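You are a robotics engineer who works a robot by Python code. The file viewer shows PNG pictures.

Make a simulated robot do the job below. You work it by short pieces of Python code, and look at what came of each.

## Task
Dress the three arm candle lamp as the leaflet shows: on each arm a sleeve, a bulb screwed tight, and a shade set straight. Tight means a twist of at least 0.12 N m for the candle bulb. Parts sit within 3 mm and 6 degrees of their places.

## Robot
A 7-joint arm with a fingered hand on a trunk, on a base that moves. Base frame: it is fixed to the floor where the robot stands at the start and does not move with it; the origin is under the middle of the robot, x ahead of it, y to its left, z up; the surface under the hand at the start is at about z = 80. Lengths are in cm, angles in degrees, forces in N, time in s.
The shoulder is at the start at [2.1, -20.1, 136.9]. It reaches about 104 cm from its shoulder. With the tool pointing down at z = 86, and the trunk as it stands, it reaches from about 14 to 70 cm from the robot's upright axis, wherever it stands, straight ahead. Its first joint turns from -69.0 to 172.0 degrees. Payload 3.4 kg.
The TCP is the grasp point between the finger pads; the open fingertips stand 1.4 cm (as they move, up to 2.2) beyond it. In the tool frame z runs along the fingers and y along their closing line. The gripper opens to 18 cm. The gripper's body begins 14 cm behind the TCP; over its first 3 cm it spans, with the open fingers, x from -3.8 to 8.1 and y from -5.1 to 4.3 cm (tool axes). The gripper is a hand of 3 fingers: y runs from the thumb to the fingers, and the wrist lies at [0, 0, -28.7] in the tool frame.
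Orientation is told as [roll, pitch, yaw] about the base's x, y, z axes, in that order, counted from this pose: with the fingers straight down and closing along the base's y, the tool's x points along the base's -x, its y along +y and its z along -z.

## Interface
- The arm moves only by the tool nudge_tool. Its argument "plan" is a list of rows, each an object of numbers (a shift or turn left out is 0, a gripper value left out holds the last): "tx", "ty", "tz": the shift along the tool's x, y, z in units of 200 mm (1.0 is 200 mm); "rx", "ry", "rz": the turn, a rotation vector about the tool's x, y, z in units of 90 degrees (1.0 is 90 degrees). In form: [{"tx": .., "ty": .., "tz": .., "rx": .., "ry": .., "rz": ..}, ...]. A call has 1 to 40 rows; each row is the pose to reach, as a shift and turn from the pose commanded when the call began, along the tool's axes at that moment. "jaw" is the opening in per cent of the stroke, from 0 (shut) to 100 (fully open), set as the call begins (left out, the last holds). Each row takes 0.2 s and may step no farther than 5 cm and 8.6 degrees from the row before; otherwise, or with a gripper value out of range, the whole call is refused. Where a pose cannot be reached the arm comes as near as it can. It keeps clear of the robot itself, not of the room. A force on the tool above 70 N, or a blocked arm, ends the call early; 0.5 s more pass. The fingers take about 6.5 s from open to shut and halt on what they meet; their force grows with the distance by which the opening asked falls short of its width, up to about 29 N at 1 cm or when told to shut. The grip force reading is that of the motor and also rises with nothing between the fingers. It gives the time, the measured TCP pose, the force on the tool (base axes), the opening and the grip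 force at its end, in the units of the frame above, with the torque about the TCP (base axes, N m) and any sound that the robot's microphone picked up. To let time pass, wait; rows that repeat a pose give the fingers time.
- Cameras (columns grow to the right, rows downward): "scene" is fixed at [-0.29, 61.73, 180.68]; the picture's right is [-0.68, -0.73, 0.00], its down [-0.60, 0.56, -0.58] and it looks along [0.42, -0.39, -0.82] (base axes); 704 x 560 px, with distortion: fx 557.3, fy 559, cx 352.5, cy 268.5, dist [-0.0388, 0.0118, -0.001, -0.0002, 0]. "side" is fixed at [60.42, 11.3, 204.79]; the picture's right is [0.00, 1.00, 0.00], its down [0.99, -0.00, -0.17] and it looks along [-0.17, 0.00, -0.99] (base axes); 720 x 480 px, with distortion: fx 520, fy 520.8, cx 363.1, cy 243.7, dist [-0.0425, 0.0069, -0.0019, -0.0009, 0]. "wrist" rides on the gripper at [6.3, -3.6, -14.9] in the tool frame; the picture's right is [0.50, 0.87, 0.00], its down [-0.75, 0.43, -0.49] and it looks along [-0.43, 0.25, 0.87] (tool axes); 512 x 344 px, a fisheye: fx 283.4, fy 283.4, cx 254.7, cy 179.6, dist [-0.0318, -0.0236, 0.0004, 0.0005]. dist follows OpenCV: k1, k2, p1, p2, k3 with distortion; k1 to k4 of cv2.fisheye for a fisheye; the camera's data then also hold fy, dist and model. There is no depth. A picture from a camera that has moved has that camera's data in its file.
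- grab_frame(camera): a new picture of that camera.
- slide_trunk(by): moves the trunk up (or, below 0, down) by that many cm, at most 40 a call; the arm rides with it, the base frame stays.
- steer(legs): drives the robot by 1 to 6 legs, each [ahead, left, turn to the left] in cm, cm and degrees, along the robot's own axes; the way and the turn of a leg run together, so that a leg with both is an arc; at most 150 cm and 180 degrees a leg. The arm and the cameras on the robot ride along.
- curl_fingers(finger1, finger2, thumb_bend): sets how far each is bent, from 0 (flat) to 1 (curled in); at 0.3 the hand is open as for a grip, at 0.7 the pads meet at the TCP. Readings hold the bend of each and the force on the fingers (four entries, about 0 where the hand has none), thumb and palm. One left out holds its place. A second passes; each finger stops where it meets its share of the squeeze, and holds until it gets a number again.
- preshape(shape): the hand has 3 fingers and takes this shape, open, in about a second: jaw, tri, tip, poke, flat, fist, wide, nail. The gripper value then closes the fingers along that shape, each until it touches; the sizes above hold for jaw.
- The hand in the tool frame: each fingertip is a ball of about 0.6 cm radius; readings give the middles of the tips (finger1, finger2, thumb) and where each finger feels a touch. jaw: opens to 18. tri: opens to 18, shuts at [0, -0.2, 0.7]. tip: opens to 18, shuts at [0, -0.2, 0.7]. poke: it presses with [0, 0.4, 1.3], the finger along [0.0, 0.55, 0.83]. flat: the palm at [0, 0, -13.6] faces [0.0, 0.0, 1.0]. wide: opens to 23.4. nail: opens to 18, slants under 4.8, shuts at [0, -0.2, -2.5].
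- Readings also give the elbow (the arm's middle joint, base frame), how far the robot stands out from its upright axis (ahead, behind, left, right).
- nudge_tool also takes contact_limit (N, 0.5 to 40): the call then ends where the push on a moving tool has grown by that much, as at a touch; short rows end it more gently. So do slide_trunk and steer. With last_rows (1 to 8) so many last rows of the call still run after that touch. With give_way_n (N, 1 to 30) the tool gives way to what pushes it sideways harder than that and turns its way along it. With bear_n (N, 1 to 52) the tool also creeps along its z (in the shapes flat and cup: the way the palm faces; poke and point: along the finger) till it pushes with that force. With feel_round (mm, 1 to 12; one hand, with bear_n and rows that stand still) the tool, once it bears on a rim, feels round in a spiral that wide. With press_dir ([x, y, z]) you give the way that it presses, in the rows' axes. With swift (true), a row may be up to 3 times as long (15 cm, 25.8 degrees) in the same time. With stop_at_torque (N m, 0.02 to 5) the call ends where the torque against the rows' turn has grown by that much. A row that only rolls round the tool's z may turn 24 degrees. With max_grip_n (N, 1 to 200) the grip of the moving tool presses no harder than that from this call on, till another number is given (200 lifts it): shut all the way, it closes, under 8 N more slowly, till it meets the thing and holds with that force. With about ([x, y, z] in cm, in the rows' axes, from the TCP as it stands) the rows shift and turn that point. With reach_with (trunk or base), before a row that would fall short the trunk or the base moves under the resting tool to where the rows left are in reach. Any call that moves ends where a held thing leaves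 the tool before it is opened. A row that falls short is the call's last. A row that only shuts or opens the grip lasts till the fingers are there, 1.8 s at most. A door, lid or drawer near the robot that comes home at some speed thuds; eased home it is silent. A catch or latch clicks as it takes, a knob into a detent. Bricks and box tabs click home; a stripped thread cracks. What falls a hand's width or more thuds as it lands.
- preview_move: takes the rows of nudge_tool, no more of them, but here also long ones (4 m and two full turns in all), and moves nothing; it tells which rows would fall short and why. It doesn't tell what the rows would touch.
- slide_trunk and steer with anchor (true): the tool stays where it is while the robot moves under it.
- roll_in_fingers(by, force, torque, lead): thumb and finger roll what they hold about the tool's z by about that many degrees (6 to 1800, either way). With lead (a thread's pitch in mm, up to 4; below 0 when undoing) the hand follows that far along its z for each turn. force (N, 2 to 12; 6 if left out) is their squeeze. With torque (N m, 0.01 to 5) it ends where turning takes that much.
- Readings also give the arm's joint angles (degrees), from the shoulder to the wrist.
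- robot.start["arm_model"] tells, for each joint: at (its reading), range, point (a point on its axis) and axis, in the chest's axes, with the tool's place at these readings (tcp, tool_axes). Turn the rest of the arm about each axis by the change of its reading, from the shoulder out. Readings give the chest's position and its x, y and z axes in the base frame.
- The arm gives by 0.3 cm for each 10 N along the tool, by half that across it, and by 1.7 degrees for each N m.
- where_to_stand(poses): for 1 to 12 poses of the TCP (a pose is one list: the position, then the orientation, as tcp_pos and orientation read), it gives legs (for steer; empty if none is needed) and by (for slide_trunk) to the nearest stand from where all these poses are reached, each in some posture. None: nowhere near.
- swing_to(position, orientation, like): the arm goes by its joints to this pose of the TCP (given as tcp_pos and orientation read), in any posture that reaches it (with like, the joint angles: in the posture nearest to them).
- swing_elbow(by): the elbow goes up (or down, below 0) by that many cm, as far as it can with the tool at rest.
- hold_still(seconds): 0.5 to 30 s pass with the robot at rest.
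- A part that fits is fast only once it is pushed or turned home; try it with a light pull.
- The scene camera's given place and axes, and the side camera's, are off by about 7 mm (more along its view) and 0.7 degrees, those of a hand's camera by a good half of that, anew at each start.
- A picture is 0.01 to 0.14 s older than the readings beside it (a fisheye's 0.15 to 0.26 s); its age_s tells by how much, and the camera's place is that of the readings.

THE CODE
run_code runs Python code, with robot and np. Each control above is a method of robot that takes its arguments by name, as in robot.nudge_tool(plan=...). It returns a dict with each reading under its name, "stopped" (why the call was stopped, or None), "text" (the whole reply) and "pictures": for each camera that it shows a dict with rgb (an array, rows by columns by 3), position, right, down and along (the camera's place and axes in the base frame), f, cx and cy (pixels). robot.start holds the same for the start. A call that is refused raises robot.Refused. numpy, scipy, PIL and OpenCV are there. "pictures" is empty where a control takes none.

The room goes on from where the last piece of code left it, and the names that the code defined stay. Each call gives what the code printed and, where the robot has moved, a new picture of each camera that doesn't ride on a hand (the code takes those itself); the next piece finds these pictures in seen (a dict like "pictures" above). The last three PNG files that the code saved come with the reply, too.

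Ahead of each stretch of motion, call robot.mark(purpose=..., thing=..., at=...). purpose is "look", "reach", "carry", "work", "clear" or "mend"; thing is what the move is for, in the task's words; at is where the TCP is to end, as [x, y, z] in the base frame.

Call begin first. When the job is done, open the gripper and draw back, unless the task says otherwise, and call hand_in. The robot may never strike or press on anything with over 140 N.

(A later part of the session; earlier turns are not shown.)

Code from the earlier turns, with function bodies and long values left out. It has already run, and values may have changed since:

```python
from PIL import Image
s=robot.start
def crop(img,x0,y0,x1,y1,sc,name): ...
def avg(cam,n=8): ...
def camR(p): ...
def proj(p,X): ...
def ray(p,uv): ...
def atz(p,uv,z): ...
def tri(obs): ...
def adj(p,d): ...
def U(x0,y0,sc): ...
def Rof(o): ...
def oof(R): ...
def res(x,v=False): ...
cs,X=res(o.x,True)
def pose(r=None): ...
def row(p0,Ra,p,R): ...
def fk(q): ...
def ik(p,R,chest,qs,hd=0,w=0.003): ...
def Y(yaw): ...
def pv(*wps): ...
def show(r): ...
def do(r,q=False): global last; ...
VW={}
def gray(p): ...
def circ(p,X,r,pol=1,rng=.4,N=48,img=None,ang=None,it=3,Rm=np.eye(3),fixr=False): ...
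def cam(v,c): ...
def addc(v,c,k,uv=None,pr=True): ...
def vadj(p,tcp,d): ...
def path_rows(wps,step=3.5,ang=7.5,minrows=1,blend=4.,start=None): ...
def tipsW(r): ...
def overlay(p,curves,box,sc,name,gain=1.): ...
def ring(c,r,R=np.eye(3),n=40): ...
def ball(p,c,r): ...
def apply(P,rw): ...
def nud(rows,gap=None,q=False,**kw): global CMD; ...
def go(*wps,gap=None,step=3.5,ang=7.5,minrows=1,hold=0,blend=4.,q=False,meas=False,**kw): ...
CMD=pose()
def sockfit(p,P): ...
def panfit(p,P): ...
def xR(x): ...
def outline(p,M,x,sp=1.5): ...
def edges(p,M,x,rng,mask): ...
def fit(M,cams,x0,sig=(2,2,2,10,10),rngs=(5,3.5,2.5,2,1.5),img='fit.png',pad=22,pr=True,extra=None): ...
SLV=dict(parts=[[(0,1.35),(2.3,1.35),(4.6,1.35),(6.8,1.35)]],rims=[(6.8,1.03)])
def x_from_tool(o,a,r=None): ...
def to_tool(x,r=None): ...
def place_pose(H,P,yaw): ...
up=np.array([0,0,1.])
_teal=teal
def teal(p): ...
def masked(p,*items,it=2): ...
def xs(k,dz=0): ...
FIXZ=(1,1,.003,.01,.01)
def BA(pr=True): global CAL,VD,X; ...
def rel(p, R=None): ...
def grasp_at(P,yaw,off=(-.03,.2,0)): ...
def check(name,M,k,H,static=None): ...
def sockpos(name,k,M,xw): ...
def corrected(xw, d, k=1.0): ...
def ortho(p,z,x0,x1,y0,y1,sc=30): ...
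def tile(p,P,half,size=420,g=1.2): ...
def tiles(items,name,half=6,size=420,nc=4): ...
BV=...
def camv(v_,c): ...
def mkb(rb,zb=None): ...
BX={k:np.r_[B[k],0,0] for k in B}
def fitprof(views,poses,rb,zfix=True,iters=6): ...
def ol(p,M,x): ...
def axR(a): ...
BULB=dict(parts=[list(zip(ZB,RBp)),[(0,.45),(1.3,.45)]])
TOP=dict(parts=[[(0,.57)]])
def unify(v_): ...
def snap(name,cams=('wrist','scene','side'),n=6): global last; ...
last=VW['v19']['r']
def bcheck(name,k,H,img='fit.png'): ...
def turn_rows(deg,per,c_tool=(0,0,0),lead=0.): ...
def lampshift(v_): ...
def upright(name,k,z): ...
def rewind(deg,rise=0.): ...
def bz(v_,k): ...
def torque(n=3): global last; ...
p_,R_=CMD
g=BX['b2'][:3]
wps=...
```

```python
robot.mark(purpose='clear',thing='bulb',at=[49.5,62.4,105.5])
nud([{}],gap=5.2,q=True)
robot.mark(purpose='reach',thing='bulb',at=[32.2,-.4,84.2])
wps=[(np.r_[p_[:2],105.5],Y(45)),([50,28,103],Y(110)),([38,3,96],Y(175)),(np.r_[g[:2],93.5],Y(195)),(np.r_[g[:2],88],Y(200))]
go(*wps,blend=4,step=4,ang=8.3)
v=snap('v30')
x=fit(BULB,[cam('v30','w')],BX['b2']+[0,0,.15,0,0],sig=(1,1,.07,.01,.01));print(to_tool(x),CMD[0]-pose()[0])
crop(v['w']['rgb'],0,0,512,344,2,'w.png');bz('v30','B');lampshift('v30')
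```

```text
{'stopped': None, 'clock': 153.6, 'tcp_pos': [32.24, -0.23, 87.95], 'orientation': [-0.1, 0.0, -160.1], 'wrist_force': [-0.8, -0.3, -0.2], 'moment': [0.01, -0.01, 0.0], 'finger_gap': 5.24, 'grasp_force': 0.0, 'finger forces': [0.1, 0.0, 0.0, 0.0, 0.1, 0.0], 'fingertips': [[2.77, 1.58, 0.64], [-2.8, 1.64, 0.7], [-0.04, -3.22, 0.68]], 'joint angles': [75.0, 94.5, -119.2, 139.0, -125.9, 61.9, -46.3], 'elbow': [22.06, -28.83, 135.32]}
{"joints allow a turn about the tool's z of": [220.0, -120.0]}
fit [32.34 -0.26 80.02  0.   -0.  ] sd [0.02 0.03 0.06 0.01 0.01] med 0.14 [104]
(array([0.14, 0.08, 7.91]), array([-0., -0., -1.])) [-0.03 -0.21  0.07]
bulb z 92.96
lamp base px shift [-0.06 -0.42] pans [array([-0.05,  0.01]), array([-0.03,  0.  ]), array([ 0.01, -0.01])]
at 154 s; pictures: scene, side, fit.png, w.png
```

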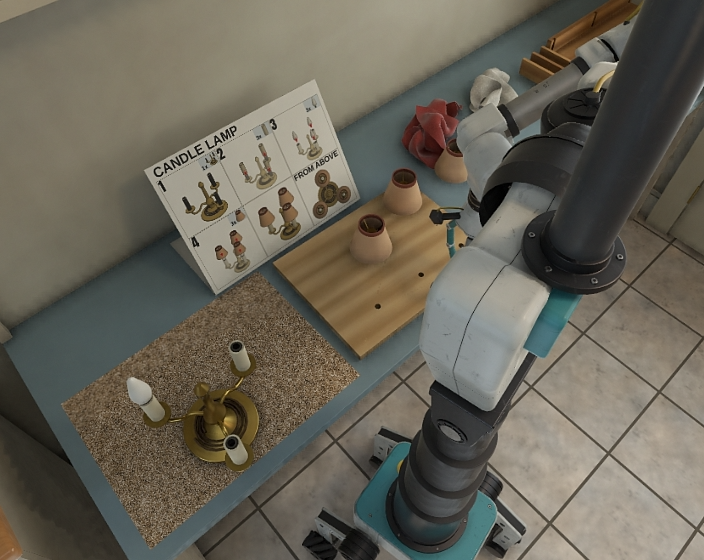

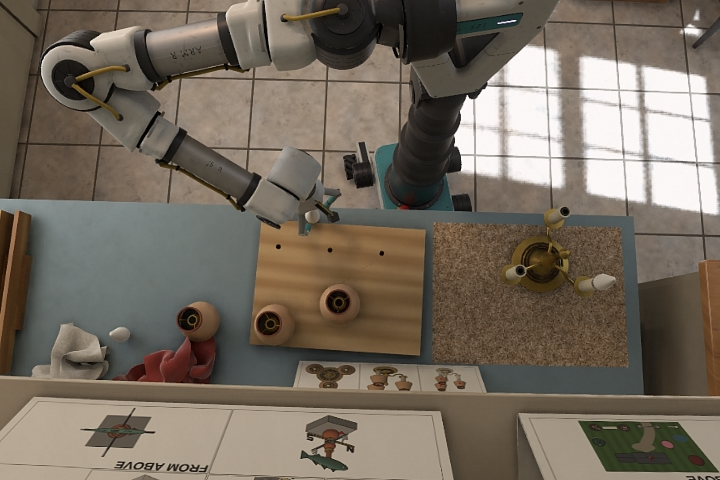

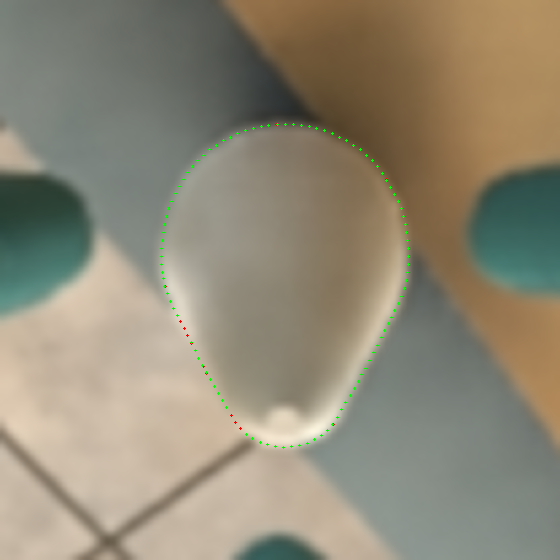

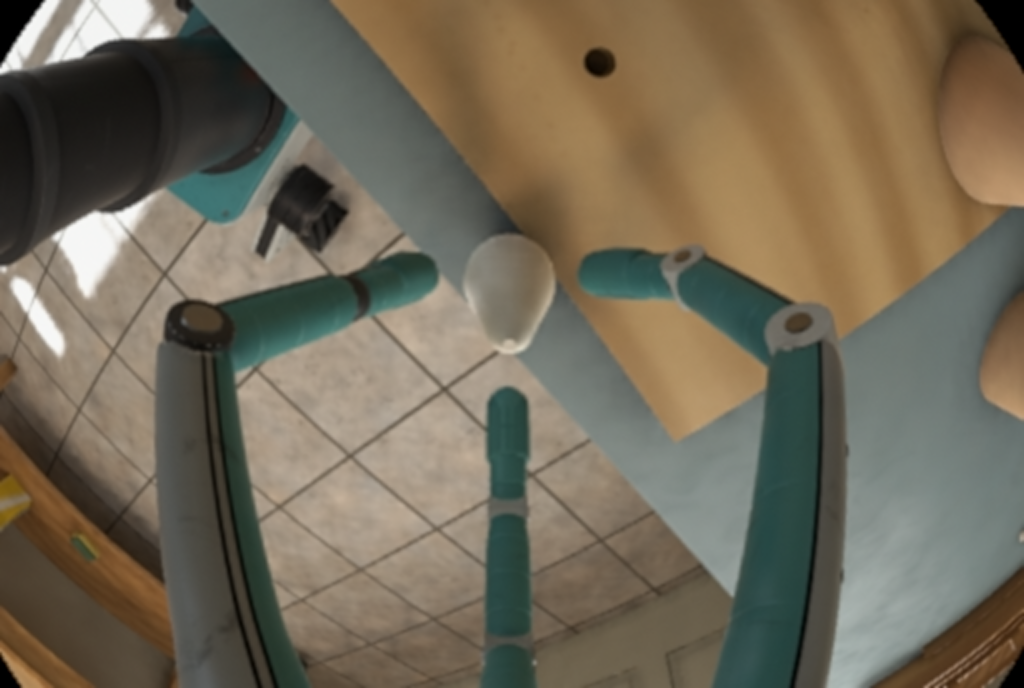

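```python
g=grasp_at(x[:3]+4.25*up,200,off=(0,0,0))
go(g,gap=4.3,minrows=7,q=True)
v=snap('v31',('wrist',))
x=fit(BULB,[cam('v31','w')],x,sig=(1,1,.07,.01,.01),img=None);H=to_tool(x);print(H)
if np.linalg.norm(H[0][:2])<.17:
    nud([{}],gap=0,max_grip_n=7.5)
    v=snap('v32',('wrist',))
    x=fit(BULB,[cam('v32','w')],x,sig=(1,1,.06,10,10));H=to_tool(x);print(H[0],H[1]*57.3)
```

```text
fit [32.45 -0.37 79.98  0.   -0.  ] sd [0.02 0.03 0.06 0.01 0.01] med 0.16 [102]
(array([-0.02,  0.05,  4.25]), array([ 0., -0., -1.]))
{'stopped': None, 'clock': 156.4, 'tcp_pos': [32.48, -0.35, 84.24], 'orientation': [-0.1, 0.0, -160.1], 'wrist_force': [-0.4, -0.3, -0.4], 'moment': [-0.03, -0.01, 0.02], 'finger_gap': 3.02, 'grasp_force': 7.6, 'finger forces': [6.1, 6.0, 0.1, 0.0, 6.1, 0.1], 'fingertips': [[1.8, 0.97, 0.68], [-1.78, 0.95, 0.67], [0.02, -2.24, 0.68]], 'joint angles': [71.7, 89.1, -121.4, 134.7, -130.2, 57.4, -42.0], 'elbow': [24.91, -28.02, 133.95]}
{'mean force': [0.19, -0.2, 0.11], 'touch': [[1.42, 0.79, 0.67], [-1.38, 0.83, 0.71], [-0.04, -1.76, 0.7]], "joints allow a turn about the tool's z of": [210.0, -130.0]}
fit [32.29 -0.45 79.97  4.09  2.26] sd [0.07 0.05 0.06 0.84 0.55] med 0.17 [86]
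[-0.22  0.02  4.25] [  4.62  -0.87 -57.11]
at 156 s; pictures: scene, side, fit.png
```

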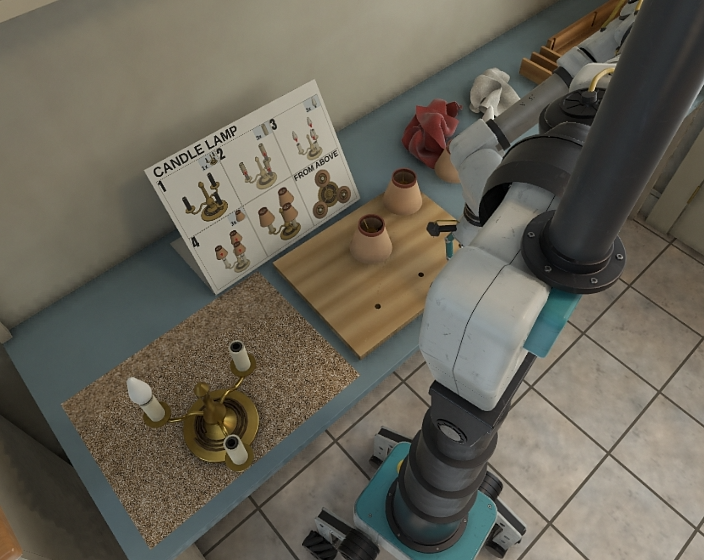

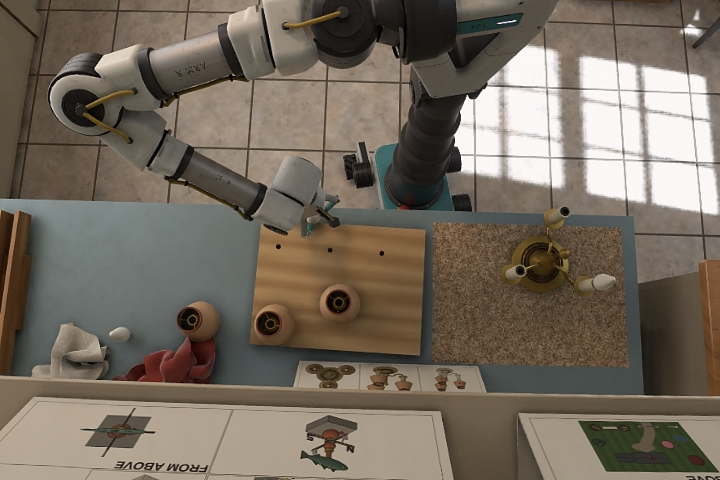

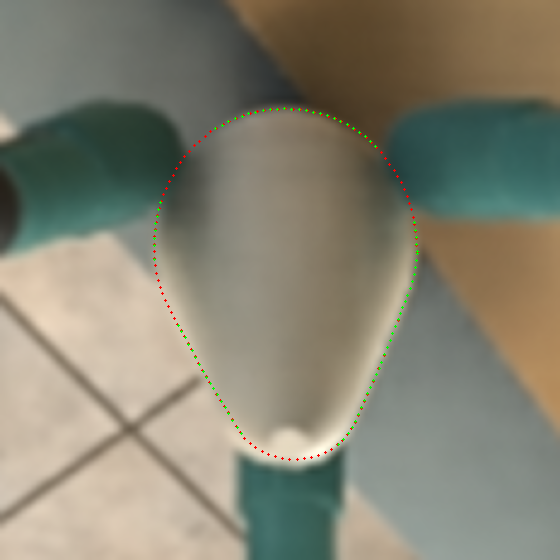

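```python
def teal(p):
    m=_teal(p)
    if p['model']=='fisheye': m[178:,232:280]=False
    return m|p['mask'] if 'mask' in p else m
for v_ in ('v17','v18','v20','v23','v25','v27','v31','v32'):
    r=VW[v_]['r'];z={'v25':3.94,'v27':4.11}.get(v_,4.22);xw=fit(BULB,[cam(v_,'w')],x_from_tool([0,0,z],[0,0,-1],r),sig=(1,1,.06,10,10),img=None,pr=False);H=to_tool(xw,r);print(v_,xw,H[0],H[1]*57.3)
ims=[]
for v_ in ('v31','v32'):
    p=cam(v_,'w');r=VW[v_]['r'];xx=x_from_tool(*H,r=r)
    ims.append(overlay(p,[ol(p,BULB,xx)],(205,115,305,235),6,None,1.2))
Image.fromarray(np.hstack(ims)).save('a.png')
```

```text
v17 [58.21 40.02 80.05  0.15  0.02] [0.19 0.03 4.21] [ -0.08   0.08 -57.3 ]
v18 [58.03 40.01 80.05  0.72 -0.91] [ 0.01 -0.07  4.21] [ -0.08   1.17 -57.29]
v20 [49.67 62.5  95.04 -0.04 -0.01] [ 0.03 -0.07  4.22] [ -0.4    0.42 -57.3 ]
v23 [49.69 62.41 93.43  0.55 -0.07] [-0.06  0.01  4.19] [ -0.57   0.87 -57.29]
v25 [49.71 62.26 93.25 -0.49 -0.55] [0.1  0.16 3.9 ] [ -0.96  -0.54 -57.29]
v27 [49.5  62.44 93.16  0.49  0.01] [0.07 0.16 4.1 ] [ -0.78  -0.75 -57.29]
v31 [32.41 -0.36 80.    0.62 -0.01] [-0.06  0.02  4.23] [  0.57   0.02 -57.3 ]
v32 [32.38 -0.41 80.    2.85  1.82] [-0.13  0.01  4.23] [  3.31  -0.88 -57.2 ]
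at 156 s; pictures: a.png
```

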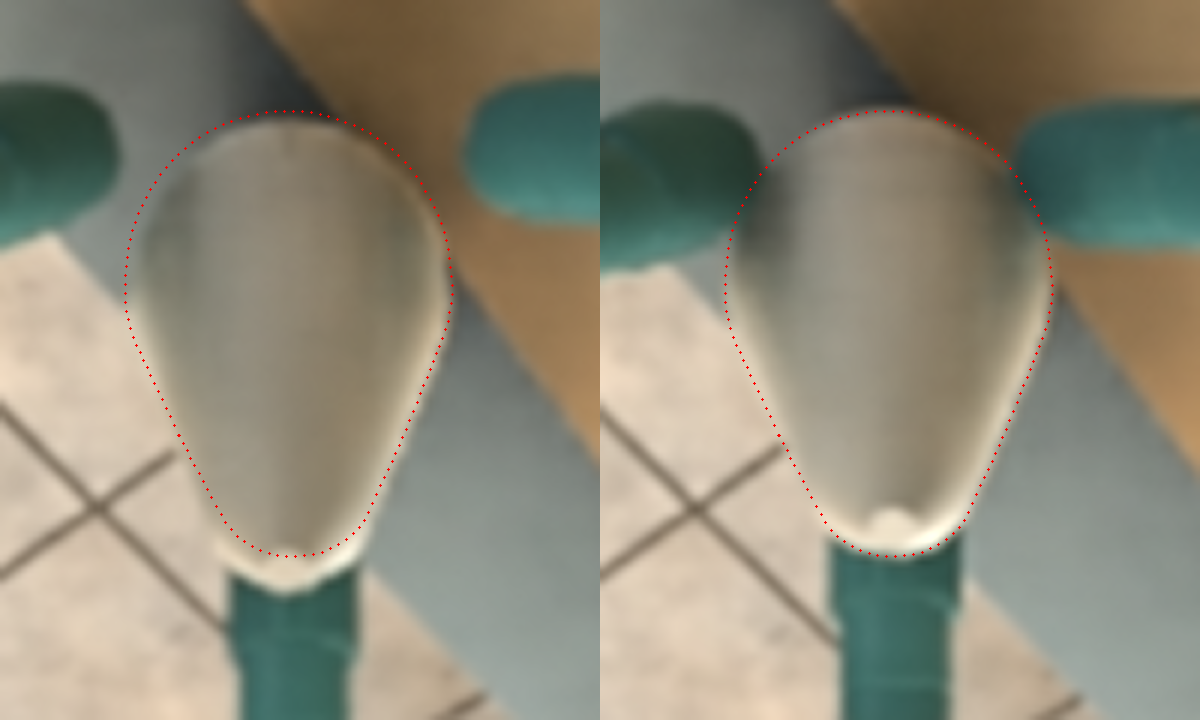

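```python
pC,RC=place_pose(H,X['sockC']+3.8*up,330)
p_,R_=CMD
wps=[(np.r_[p_[:2],91],Y(200)),([42,15,100],Y(235)),([39,38,105],Y(290)),(pC+2.2*up,RC),(pC,RC)]
r=pv(*wps,(pC-5*up,RC))
def hover_check(name,k,H):
    v=snap(name)
    xw=fit(BULB,[cam(name,'w')],x_from_tool(*H),sig=(1,1,.06,10,10),img=None);Hn=to_tool(xw);print(Hn[0],Hn[1]*57.3)
    xsn=fit(BULB,[cam(name,'s')],xw,sig=(1,1,.03,.3,.3),img=None,pr=False)
    p=masked(cam(name,'w'),(BULB,xw));b=fit(SLV,[p],xs('sock'+k,-6.85),sig=FIXZ,img=None,pr=False)
    a=fit(TOP,[p],b+[0,0,6.85,0,0],sig=FIXZ,rngs=(2,1.5,1.5),img=None,pr=False)
    print('hole-bulb',(a-xw)[:3],'sleeve',(b-xw)[:2],'scene',(X['sock'+k]-xsn[:3])[:2])
    tiles([(cam(name,c),xw[:3]+1*up,[ol(cam(name,c),BULB,xw),ring(a[:3],.57)]) for c in 'ws'],'fit.png',half=6,size=600,nc=2)
    return xw,Hn,(a-xw)[:2],(X['sock'+k]-xsn[:3])[:2]
if 'every row' in r['text']:
    robot.mark(purpose='carry',thing='bulb',at=[33.8,56.4,98])
    go(*wps,blend=4,step=3.5,ang=8)
    xw,H,dw,ds=hover_check('v33','C',H)
```

```text
every row is in reach

{'stopped': None, 'clock': 162.2, 'tcp_pos': [34.04, 56.41, 102.52], 'orientation': [-0.6, 3.3, -30.4], 'wrist_force': [-0.2, -0.4, -0.8], 'moment': [0.0, 0.03, -0.01], 'finger_gap': 3.11, 'grasp_force': 7.6, 'finger forces': [7.2, 7.0, 0.1, 0.1, 7.7, 0.1], 'fingertips': [[1.8, 0.97, 0.68], [-1.78, 0.95, 0.67], [0.02, -2.24, 0.68]], 'joint angles': [87.6, -8.1, -96.6, 93.3, -90.6, 81.8, -128.3], 'elbow': [51.41, 24.43, 134.88]}
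{'touch': [[1.41, 0.8, 0.68], [-1.48, 0.84, 0.66], [-0.01, -1.76, 0.75]], "joints allow a turn about the tool's z of": [300.0, -40.0]}
fit [33.96 56.44 98.24 -0.14 -0.38] sd [0.04 0.04 0.05 0.47 0.39] med 0.2 [112]
[-0.13  0.03  4.2 ] [  3.18  -0.97 -57.2 ]
hole-bulb [-0.23 -0.12 -3.73] sleeve [-0.28 -0.19] scene [-0.24 -0.05]
at 162 s; pictures: scene, side, fit.png
```

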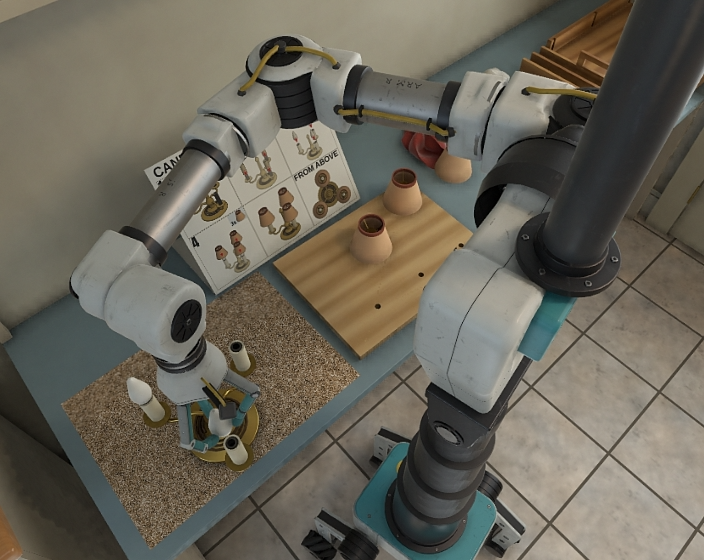

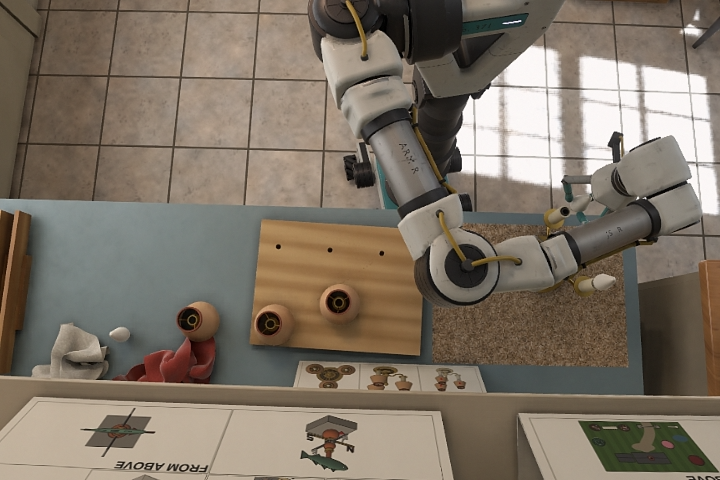

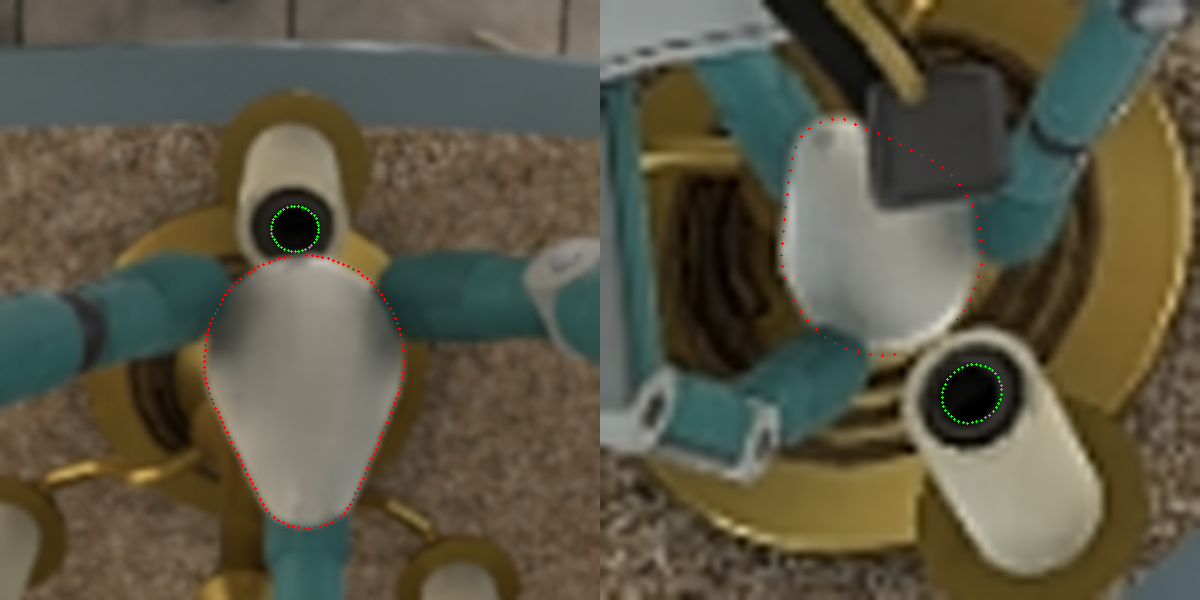

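```python
p_,R_=corrected(xw,(-.23,-.1),k=.6)
go((p_-1.7*up,R_),(p_-3.25*up,R_),step=1,blend=.5,q=True)
def bcheck(name,k,H,img='fit.png'):
    v=snap(name,('wrist','scene'))
    xw=fit(BULB,[cam(name,'w')],x_from_tool(*H),sig=(1,1,.06,10,10),img=None,pr=False);Hn=to_tool(xw);print('bulb',xw,'in hand',Hn[0],Hn[1]*57.3)
    xsn=fit(BULB,[cam(name,'s')],xw,sig=(1,1,.03,.3,.3),img=None,pr=False)
    p=masked(cam(name,'w'),(BULB,xw));a=fit(dict(parts=SLV['parts']),[p],xs('sock'+k,-6.85),sig=FIXZ,img=None,pr=False);b=panfit(p,X['pan'+k])
    bcheck.d=np.array([(a-xw)[:2],(b[0]-xw[:3])[:2],(X['sock'+k]-xsn[:3])[:2]])
    print('sleeve,pan,scene',*bcheck.d,'world',(X['sock'+k]-xw[:3]))
    if img: tiles([(cam(name,c),xw[:3]+2*up,[ol(cam(name,c),BULB,xw),ol(cam(name,c),SLV,xs('sock'+k,-6.85))]) for c in 'ws'],img,half=6,size=600,nc=2)
    return xw,Hn
xw,H=bcheck('v34','C',H,img='a.png')
d=bcheck.d[1:].mean(0)
if np.linalg.norm(d)<.2:
    p_,R_=corrected(xw,d*.8,k=0)
    go((p_-.2*up,R_),(p_-2.0*up,R_),step=.17,blend=.05,contact_limit=2.5)
    xw,H=bcheck('v35','C',H)
```

```text
bulb [33.7  56.28 94.92  0.34  0.08] in hand [-0.14  0.01  4.18] [  3.18  -0.87 -57.21]
sleeve,pan,scene [-0.06  0.03] [0.05 0.07] [0.06 0.07] world [ 0.07  0.09 -0.41]
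{'stopped': "stopped in row 11: the force on the tool changed by as much as was asked; the commanded pose now lies on the row's line, as far along as the tool got", 'clock': 166.5, 'tcp_pos': [33.87, 56.36, 97.97], 'orientation': [-1.1, 3.5, -30.3], 'wrist_force': [-0.4, 0.6, -0.7], 'moment': [0.0, 0.0, -0.01], 'finger_gap': 3.13, 'grasp_force': 7.5, 'finger forces': [7.6, 6.9, 0.0, 0.0, 7.3, 0.0], 'fingertips': [[1.71, 0.97, 0.65], [-1.78, 0.95, 0.67], [0.02, -2.24, 0.68]], 'joint angles': [83.9, -8.6, -100.3, 91.5, -93.5, 78.9, -129.0], 'elbow': [51.45, 24.77, 132.0]}
{'touch': [[1.41, 0.8, 0.71], [-1.43, 0.83, 0.69], [-0.02, -1.78, 0.74]], "joints allow a turn about the tool's z of": [300.0, -40.0], 'stopped in row 11': "the force on the tool changed by as much as was asked; the commanded pose now lies on the row's line, as far along as the tool got"}
CMD reset
bulb [33.72 56.34 93.76  0.06  0.06] in hand [-0.15  0.01  4.17] [  3.47  -0.98 -57.19]
sleeve,pan,scene [-0.09 -0.07] [ 0.04 -0.02] [ 0.02 -0.02] world [0.04 0.04 0.75]
at 166 s; pictures: scene, side, a.png, fit.png
```

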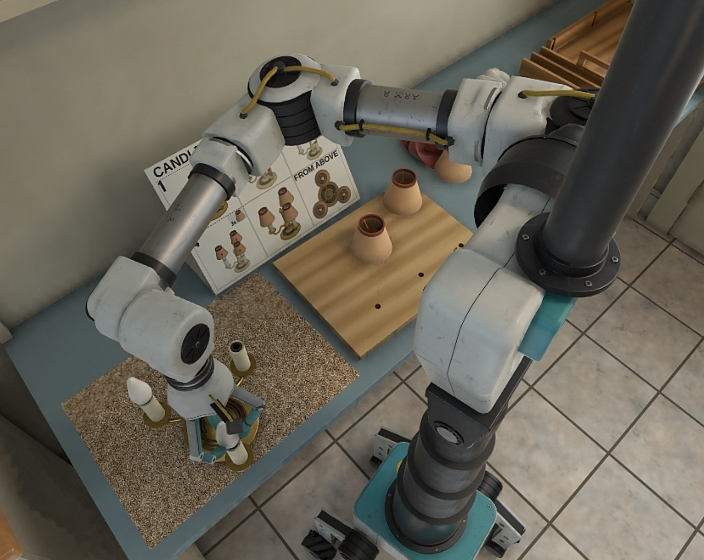

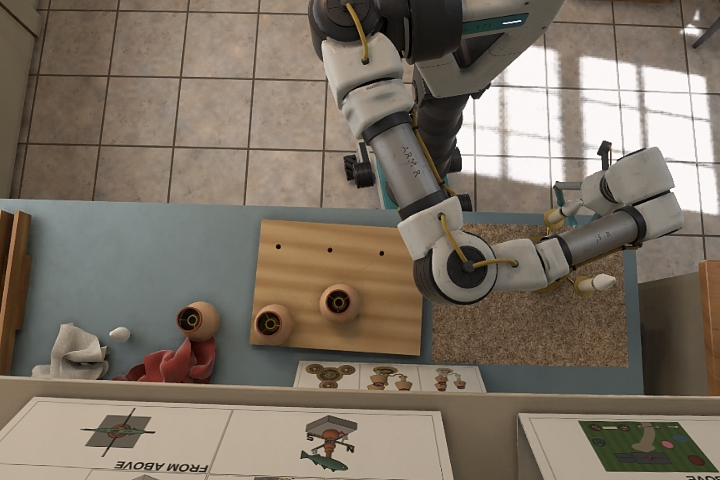

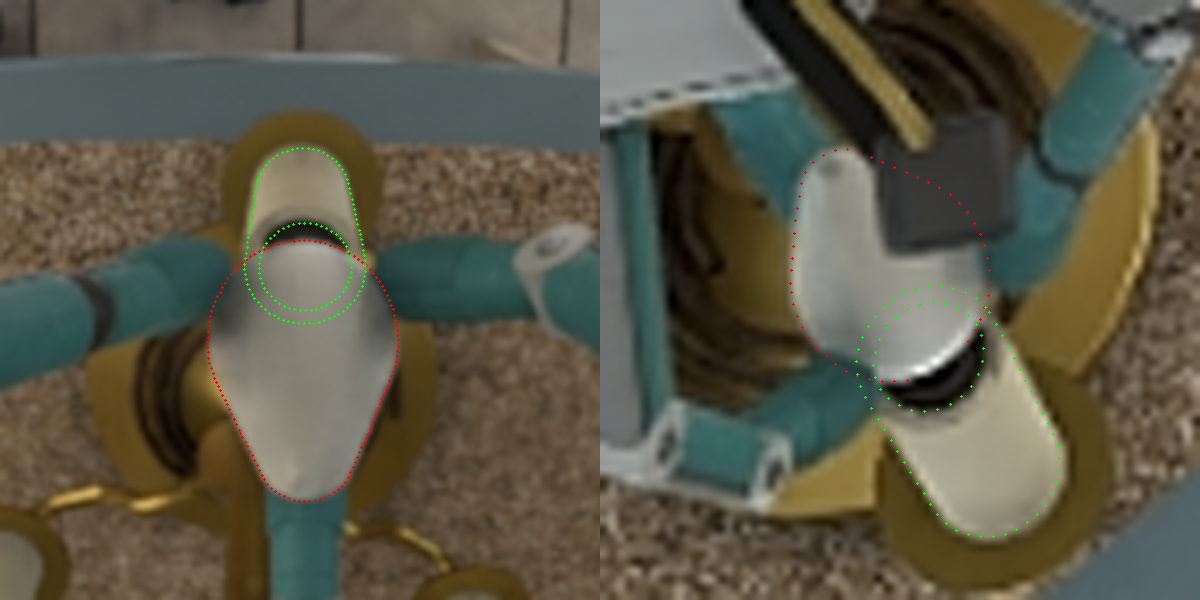

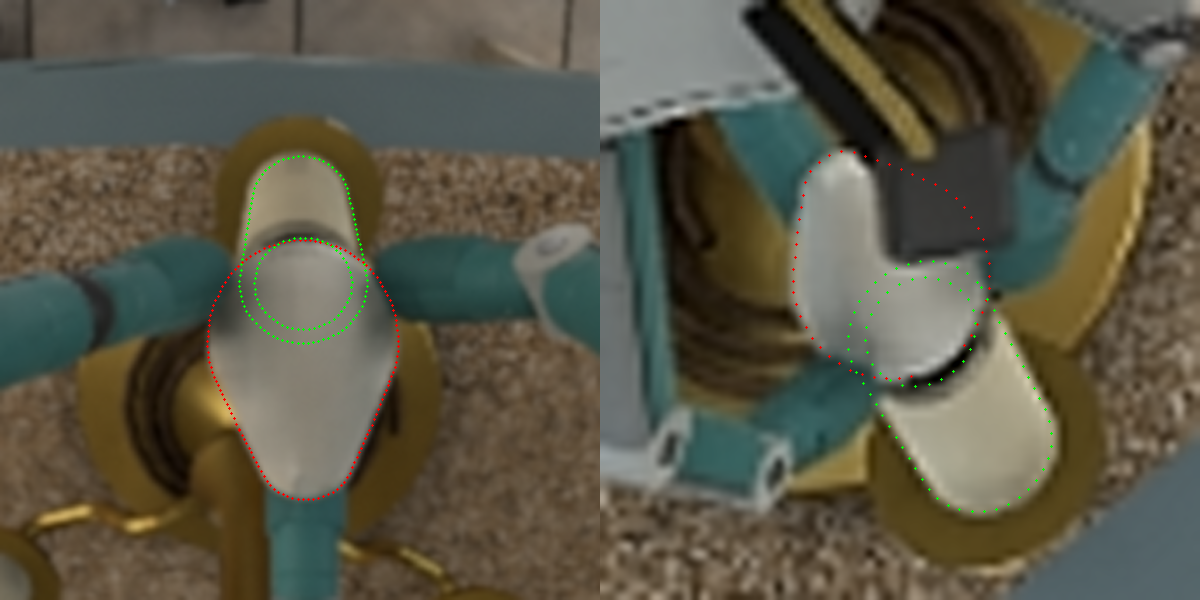

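```python
robot.mark(purpose='work',thing='bulb',at=[33.8,56.4,97.2])
def axis_pt(H): return H[0]+H[1]*(H[0][2]-.7)/-H[1][2]
def stroke(deg,per,c=(0,0,0),tq=.1,bear=2.2):
    y0=last['joint angles'][6]
    r=nud(turn_rows(deg,per,c),bear_n=bear,stop_at_torque=tq,q=True)
    print('stroke',round(r['joint angles'][6]-y0),r['tcp_pos'],r['orientation'],r['wrist_force'],r['moment'],r["joints allow a turn about the tool's z of"],{k:v for k,v in r.items() if k not in s and k not in('pictures','touch',"joints allow a turn about the tool's z of")})
    return r
def regrip(name,k,deg,zb,c=(0,0,0)):
    # open, right the hand on the bulb's axis, wind back, check, close
    pm,Rm=pose();yaw=oof(CMD[1])[2]
    tgt=np.r_[(CMD[0]+CMD[1]@np.array(c))[:2],CMD[0][2]+.14]
    nud([{},row(*CMD,tgt,Y(yaw))],gap=4.3,q=True)
    N=int(np.ceil(deg/22));nud([dict(rz=-deg*i/N/90) for i in range(1,N+1)],q=True)
    snap(name,('wrist','scene'));z=bz(name,k);Hn=upright(name,k,zb)
    assert np.linalg.norm(Hn[0][:2])<.3 and abs(Hn[0][2]-4.2)<.4
    nud([{}],gap=0,max_grip_n=7.5,q=True);return Hn
c=axis_pt(H);print(c)
r=stroke(285,8.4,c);assert not r['stopped']
H=regrip('v36','C',305,93.5,c)
r=stroke(305,8.4);assert not r['stopped']
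snap('v37',('wrist','scene'));bz('v37','C');lampshift('v37')
```

```text
[ 0.06 -0.05  0.7 ]
CMD reset
stroke 282 [33.7, 56.51, 97.59] [-1.6, 3.5, 44.8] [-2.0, 0.5, 2.0] [0.03, 0.04, 0.02] [20.0, -320.0] {}
bulb z 93.49
upright fit [33.72 56.5  93.55  0.    0.  ] [-0.01  0.04  4.23]
CMD reset
stroke 302 [33.76, 56.36, 97.48] [0.4, -0.2, 45.0] [0.9, -0.4, 1.1] [0.03, 0.04, 0.01] [30.0, -330.0] {}
bulb z 93.26
lamp base px shift [-1.63 15.97] pans [array([ 0.42, -0.12]), array([-0.04,  0.  ]), array([-0.01, -0.03])]
at 189 s; pictures: scene, side
```

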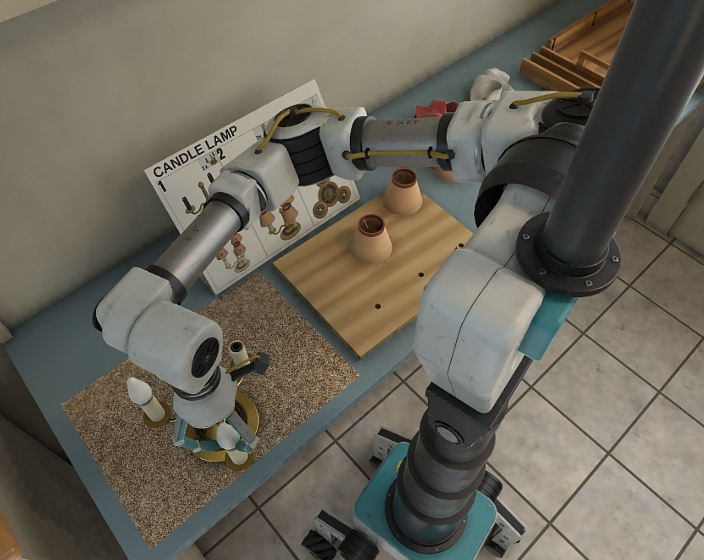

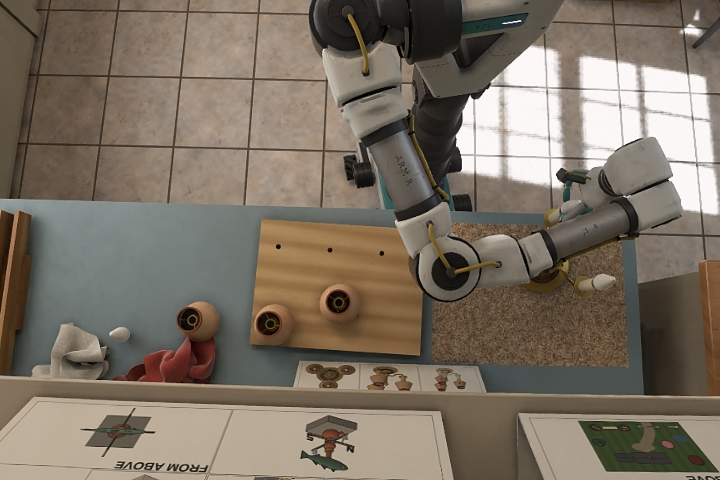

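```python
H=regrip('v38','C',305,93.28)
r=stroke(305,8.4);assert not r['stopped']
H=regrip('v39','C',235,93.07)
r=stroke(140,8.4)
if not r['stopped']: r=stroke(80,2.5,tq=.14)
torque(4);snap('v40',('wrist','scene'));bz('v40','C');lampshift('v40')
```

```text
bulb z 93.27
upright fit [33.67 56.51 93.35  0.    0.  ] [0.05 0.09 4.29]
CMD reset
stroke 303 [33.85, 56.39, 97.17] [-0.2, 0.2, 44.8] [1.0, 0.9, 1.4] [-0.01, 0.02, -0.02] [30.0, -330.0] {}
bulb z 92.99
upright fit [33.73 56.42 93.08  0.   -0.  ] [0.03 0.04 4.17]
CMD reset
stroke 139 [33.83, 56.34, 97.17] [-0.2, 0.0, 139.7] [1.6, -0.4, 3.6] [0.0, 0.0, 0.0] [110.0, -230.0] {}
{'stopped': 'stopped in row 19: the torque grew by the amount asked; the commanded pose is now the measured one', 'clock': 217.9, 'tcp_pos': [33.79, 56.51, 97.24], 'orientation': [-0.1, 0.1, 96.0], 'wrist_force': [1.4, 0.9, 0.7], 'moment': [0.01, -0.06, 0.14], 'finger_gap': 3.19, 'grasp_force': 7.5, 'finger forces': [5.7, 5.8, 0.0, 0.0, 8.5, 0.0], 'fingertips': [[1.84, 1.13, 0.7], [-1.65, 1.09, 0.77], [0.06, -2.1, 0.57]], 'joint angles': [78.7, -9.8, -96.6, 92.1, -101.7, 86.1, 107.0], 'elbow': [50.34, 25.11, 129.2]}
{'touch': [[1.47, 0.83, 0.6], [-1.49, 0.86, 0.78], [0.06, -1.67, 0.64]], "joints allow a turn about the tool's z of": [80.0, -280.0], 'stopped in row 19': 'the torque grew by the amount asked; the commanded pose is now the measured one'}
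CMD reset
stroke 43 [33.79, 56.51, 97.24] [-0.1, 0.1, 96.0] [1.4, 0.9, 0.7] [0.01, -0.06, 0.14] [80.0, -280.0] {'stopped in row 19': 'the torque grew by the amount asked; the commanded pose is now the measured one'}
torque [0.11, 0.17, 0.17, 0.15] {'mean force': [0.83, 1.11, 0.03]}
bulb z 92.91
pans [array([-0.02,  0.  ]), array([-0.04,  0.  ]), array([-0.1 , -0.02])]
at 220 s; pictures: scene, side
```

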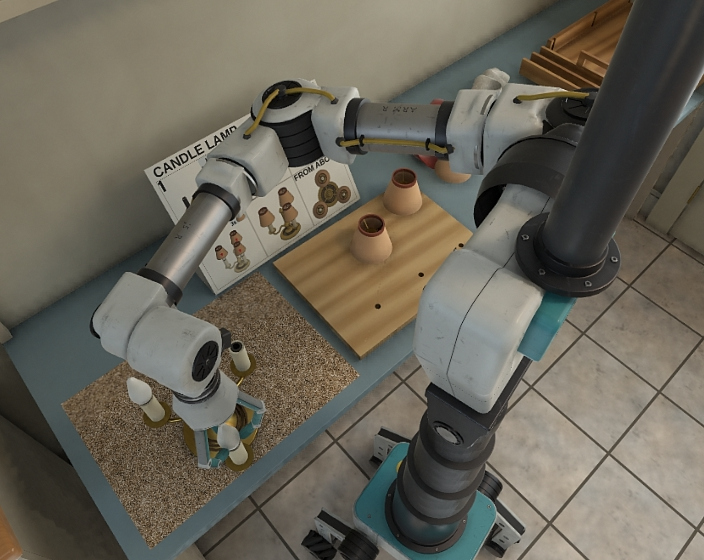

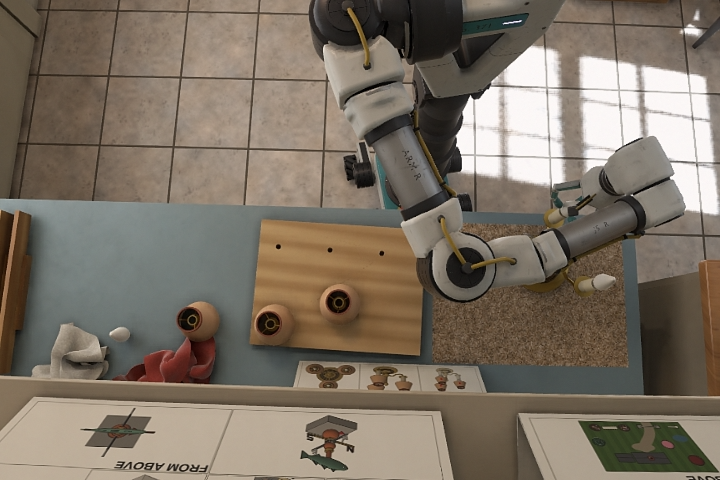

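```python
nud(turn_rows(5,1.0),stop_at_torque=.06,q=True);print(last['moment']);torque(3)
p_,R_=CMD;g=BX['b3'][:3]
for yaw in (110,150):
    wps=[(np.r_[p_[:2],105.5],Y(92)),([50,20,103],Y(110)),([57,-30,98],Y(yaw)),(np.r_[g[:2],94],Y(yaw)),(np.r_[g[:2],88],Y(yaw))]
    r=pv(*wps,(np.r_[g[:2],84.2],Y(yaw)))
pw=cam('v12','w')
rows_=[np.hstack([ortho(p,z,50,72,-58,-34,16)*1.3 for p in (pw,cam('v0','d'),cam('v0','s'),cam('v0','w'))]) for z in (81,83,85)]
Image.fromarray(np.clip(np.vstack(rows_),0,255).astype(np.uint8)).save('a.png')
```

```text
[0.0, -0.02, 0.21]
torque [0.23, 0.18, 0.2] {'mean force': [0.97, 1.82, 2.36]}
every row is in reach

every row is in reach
at 223 s; pictures: scene, side, a.png
```

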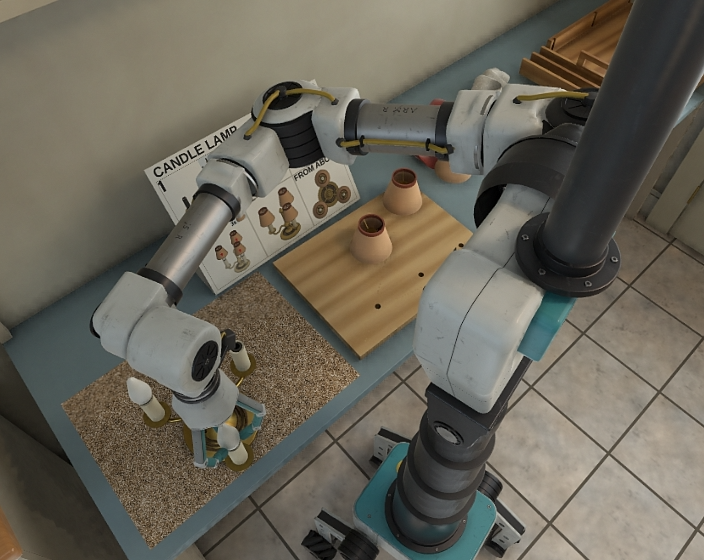

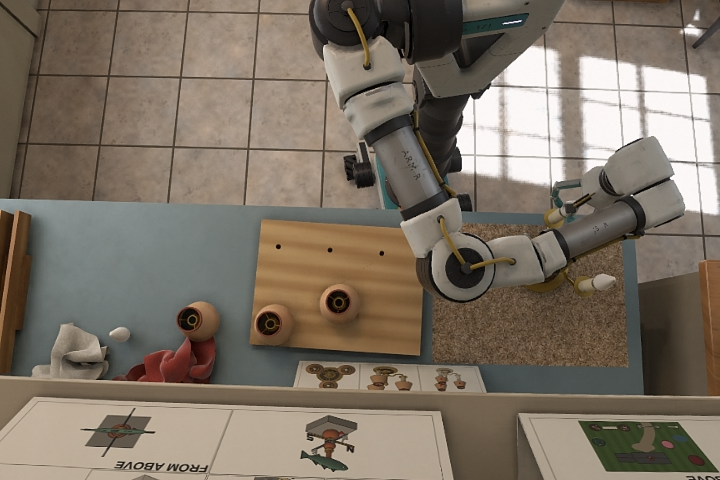

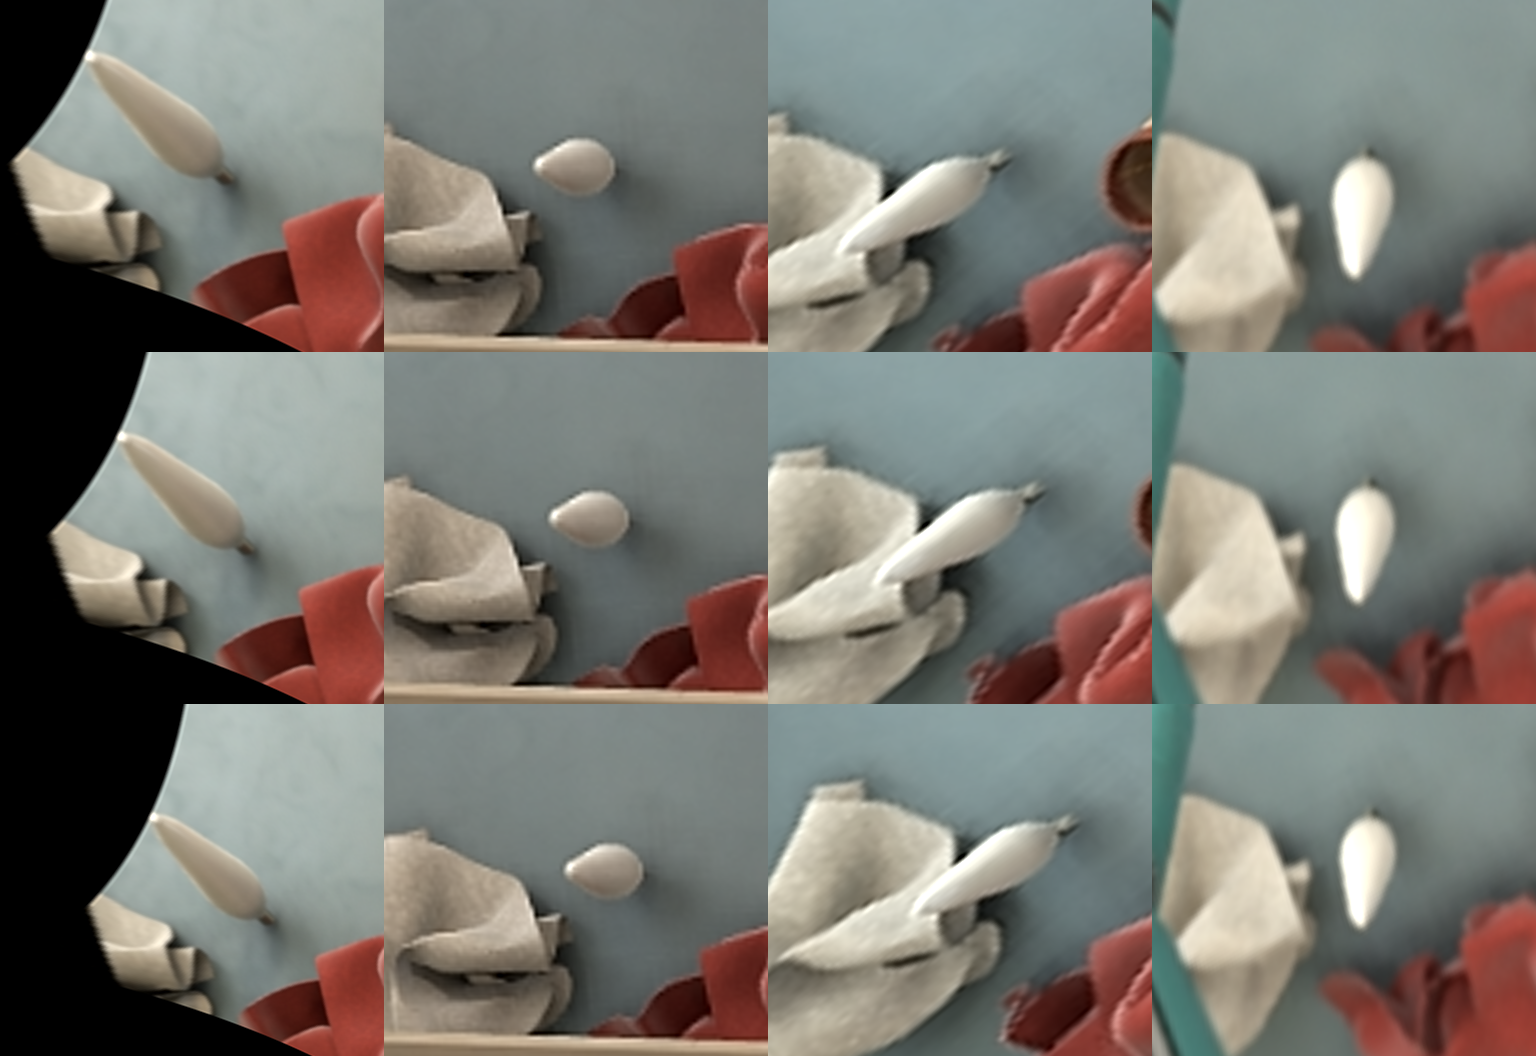

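```python
_path_rows=path_rows
def unwrap(rows):
    prev=np.zeros(3)
    for r in rows:
        v=np.array([r['rx'],r['ry'],r['rz']]);n=np.linalg.norm(v)
        if n>1e-6:
            alt=v/n*(n-4)
            if np.linalg.norm(alt-prev)<np.linalg.norm(v-prev): v=alt
        r['rx'],r['ry'],r['rz']=map(float,v);prev=v
    return rows
def path_rows(*a,**k): return unwrap(_path_rows(*a,**k))
def pv(*wps):
    r=robot.preview_move(plan=unwrap([row(*CMD,p,R) for p,R in wps]));print(r['text'].split('fingertips')[0]);return r
robot.mark(purpose='clear',thing='bulb',at=[33.8,56.4,105.5])
nud([{}],gap=5.2,q=True)
robot.mark(purpose='reach',thing='bulb',at=[60.4,-44.5,84.2])
wps=[(np.r_[p_[:2],106],Y(92)),([50,20,103],Y(100)),([57,-30,98],Y(110)),(np.r_[g[:2],94],Y(110)),(np.r_[g[:2],88],Y(110))]
go(*wps,blend=4,step=4.2,ang=8.3)
v=snap('v41')
x=fit(BULB,[cam('v41','w')],BX['b3']+[0,0,.12,0,0],sig=(1,1,.07,.01,.01));print(to_tool(x),CMD[0]-pose()[0])
crop(v['w']['rgb'],0,0,512,344,2,'w.png');bz('v41','C');lampshift('v41')
```

```text
{'stopped': None, 'clock': 231.7, 'tcp_pos': [60.21, -44.53, 87.95], 'orientation': [-0.2, 0.0, 109.9], 'wrist_force': [-0.7, 0.7, 0.4], 'moment': [0.01, 0.04, 0.04], 'finger_gap': 5.29, 'grasp_force': 0.0, 'finger forces': [0.1, 0.0, 0.0, 0.1, 0.0, 0.0], 'fingertips': [[2.74, 1.54, 0.75], [-2.75, 1.52, 0.68], [0.0, -3.2, 0.66]], 'joint angles': [62.0, 76.6, -101.5, 31.8, -58.5, 64.4, -61.3], 'elbow': [32.32, -25.02, 130.84]}
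{"joints allow a turn about the tool's z of": [230.0, -110.0]}
fit [ 60.42 -44.49  80.01  -0.     0.  ] sd [0.03 0.02 0.06 0.01 0.01] med 0.09 [100]
(array([-0.05, -0.18,  7.96]), array([ 0., -0., -1.])) [0.21 0.04 0.03]
bulb z 92.97
lamp base px shift [0.14 0.26] pans [array([-0.04,  0.01]), array([-0.03, -0.  ]), array([-0.03, -0.01])]
at 232 s; pictures: scene, side, fit.png, w.png
```

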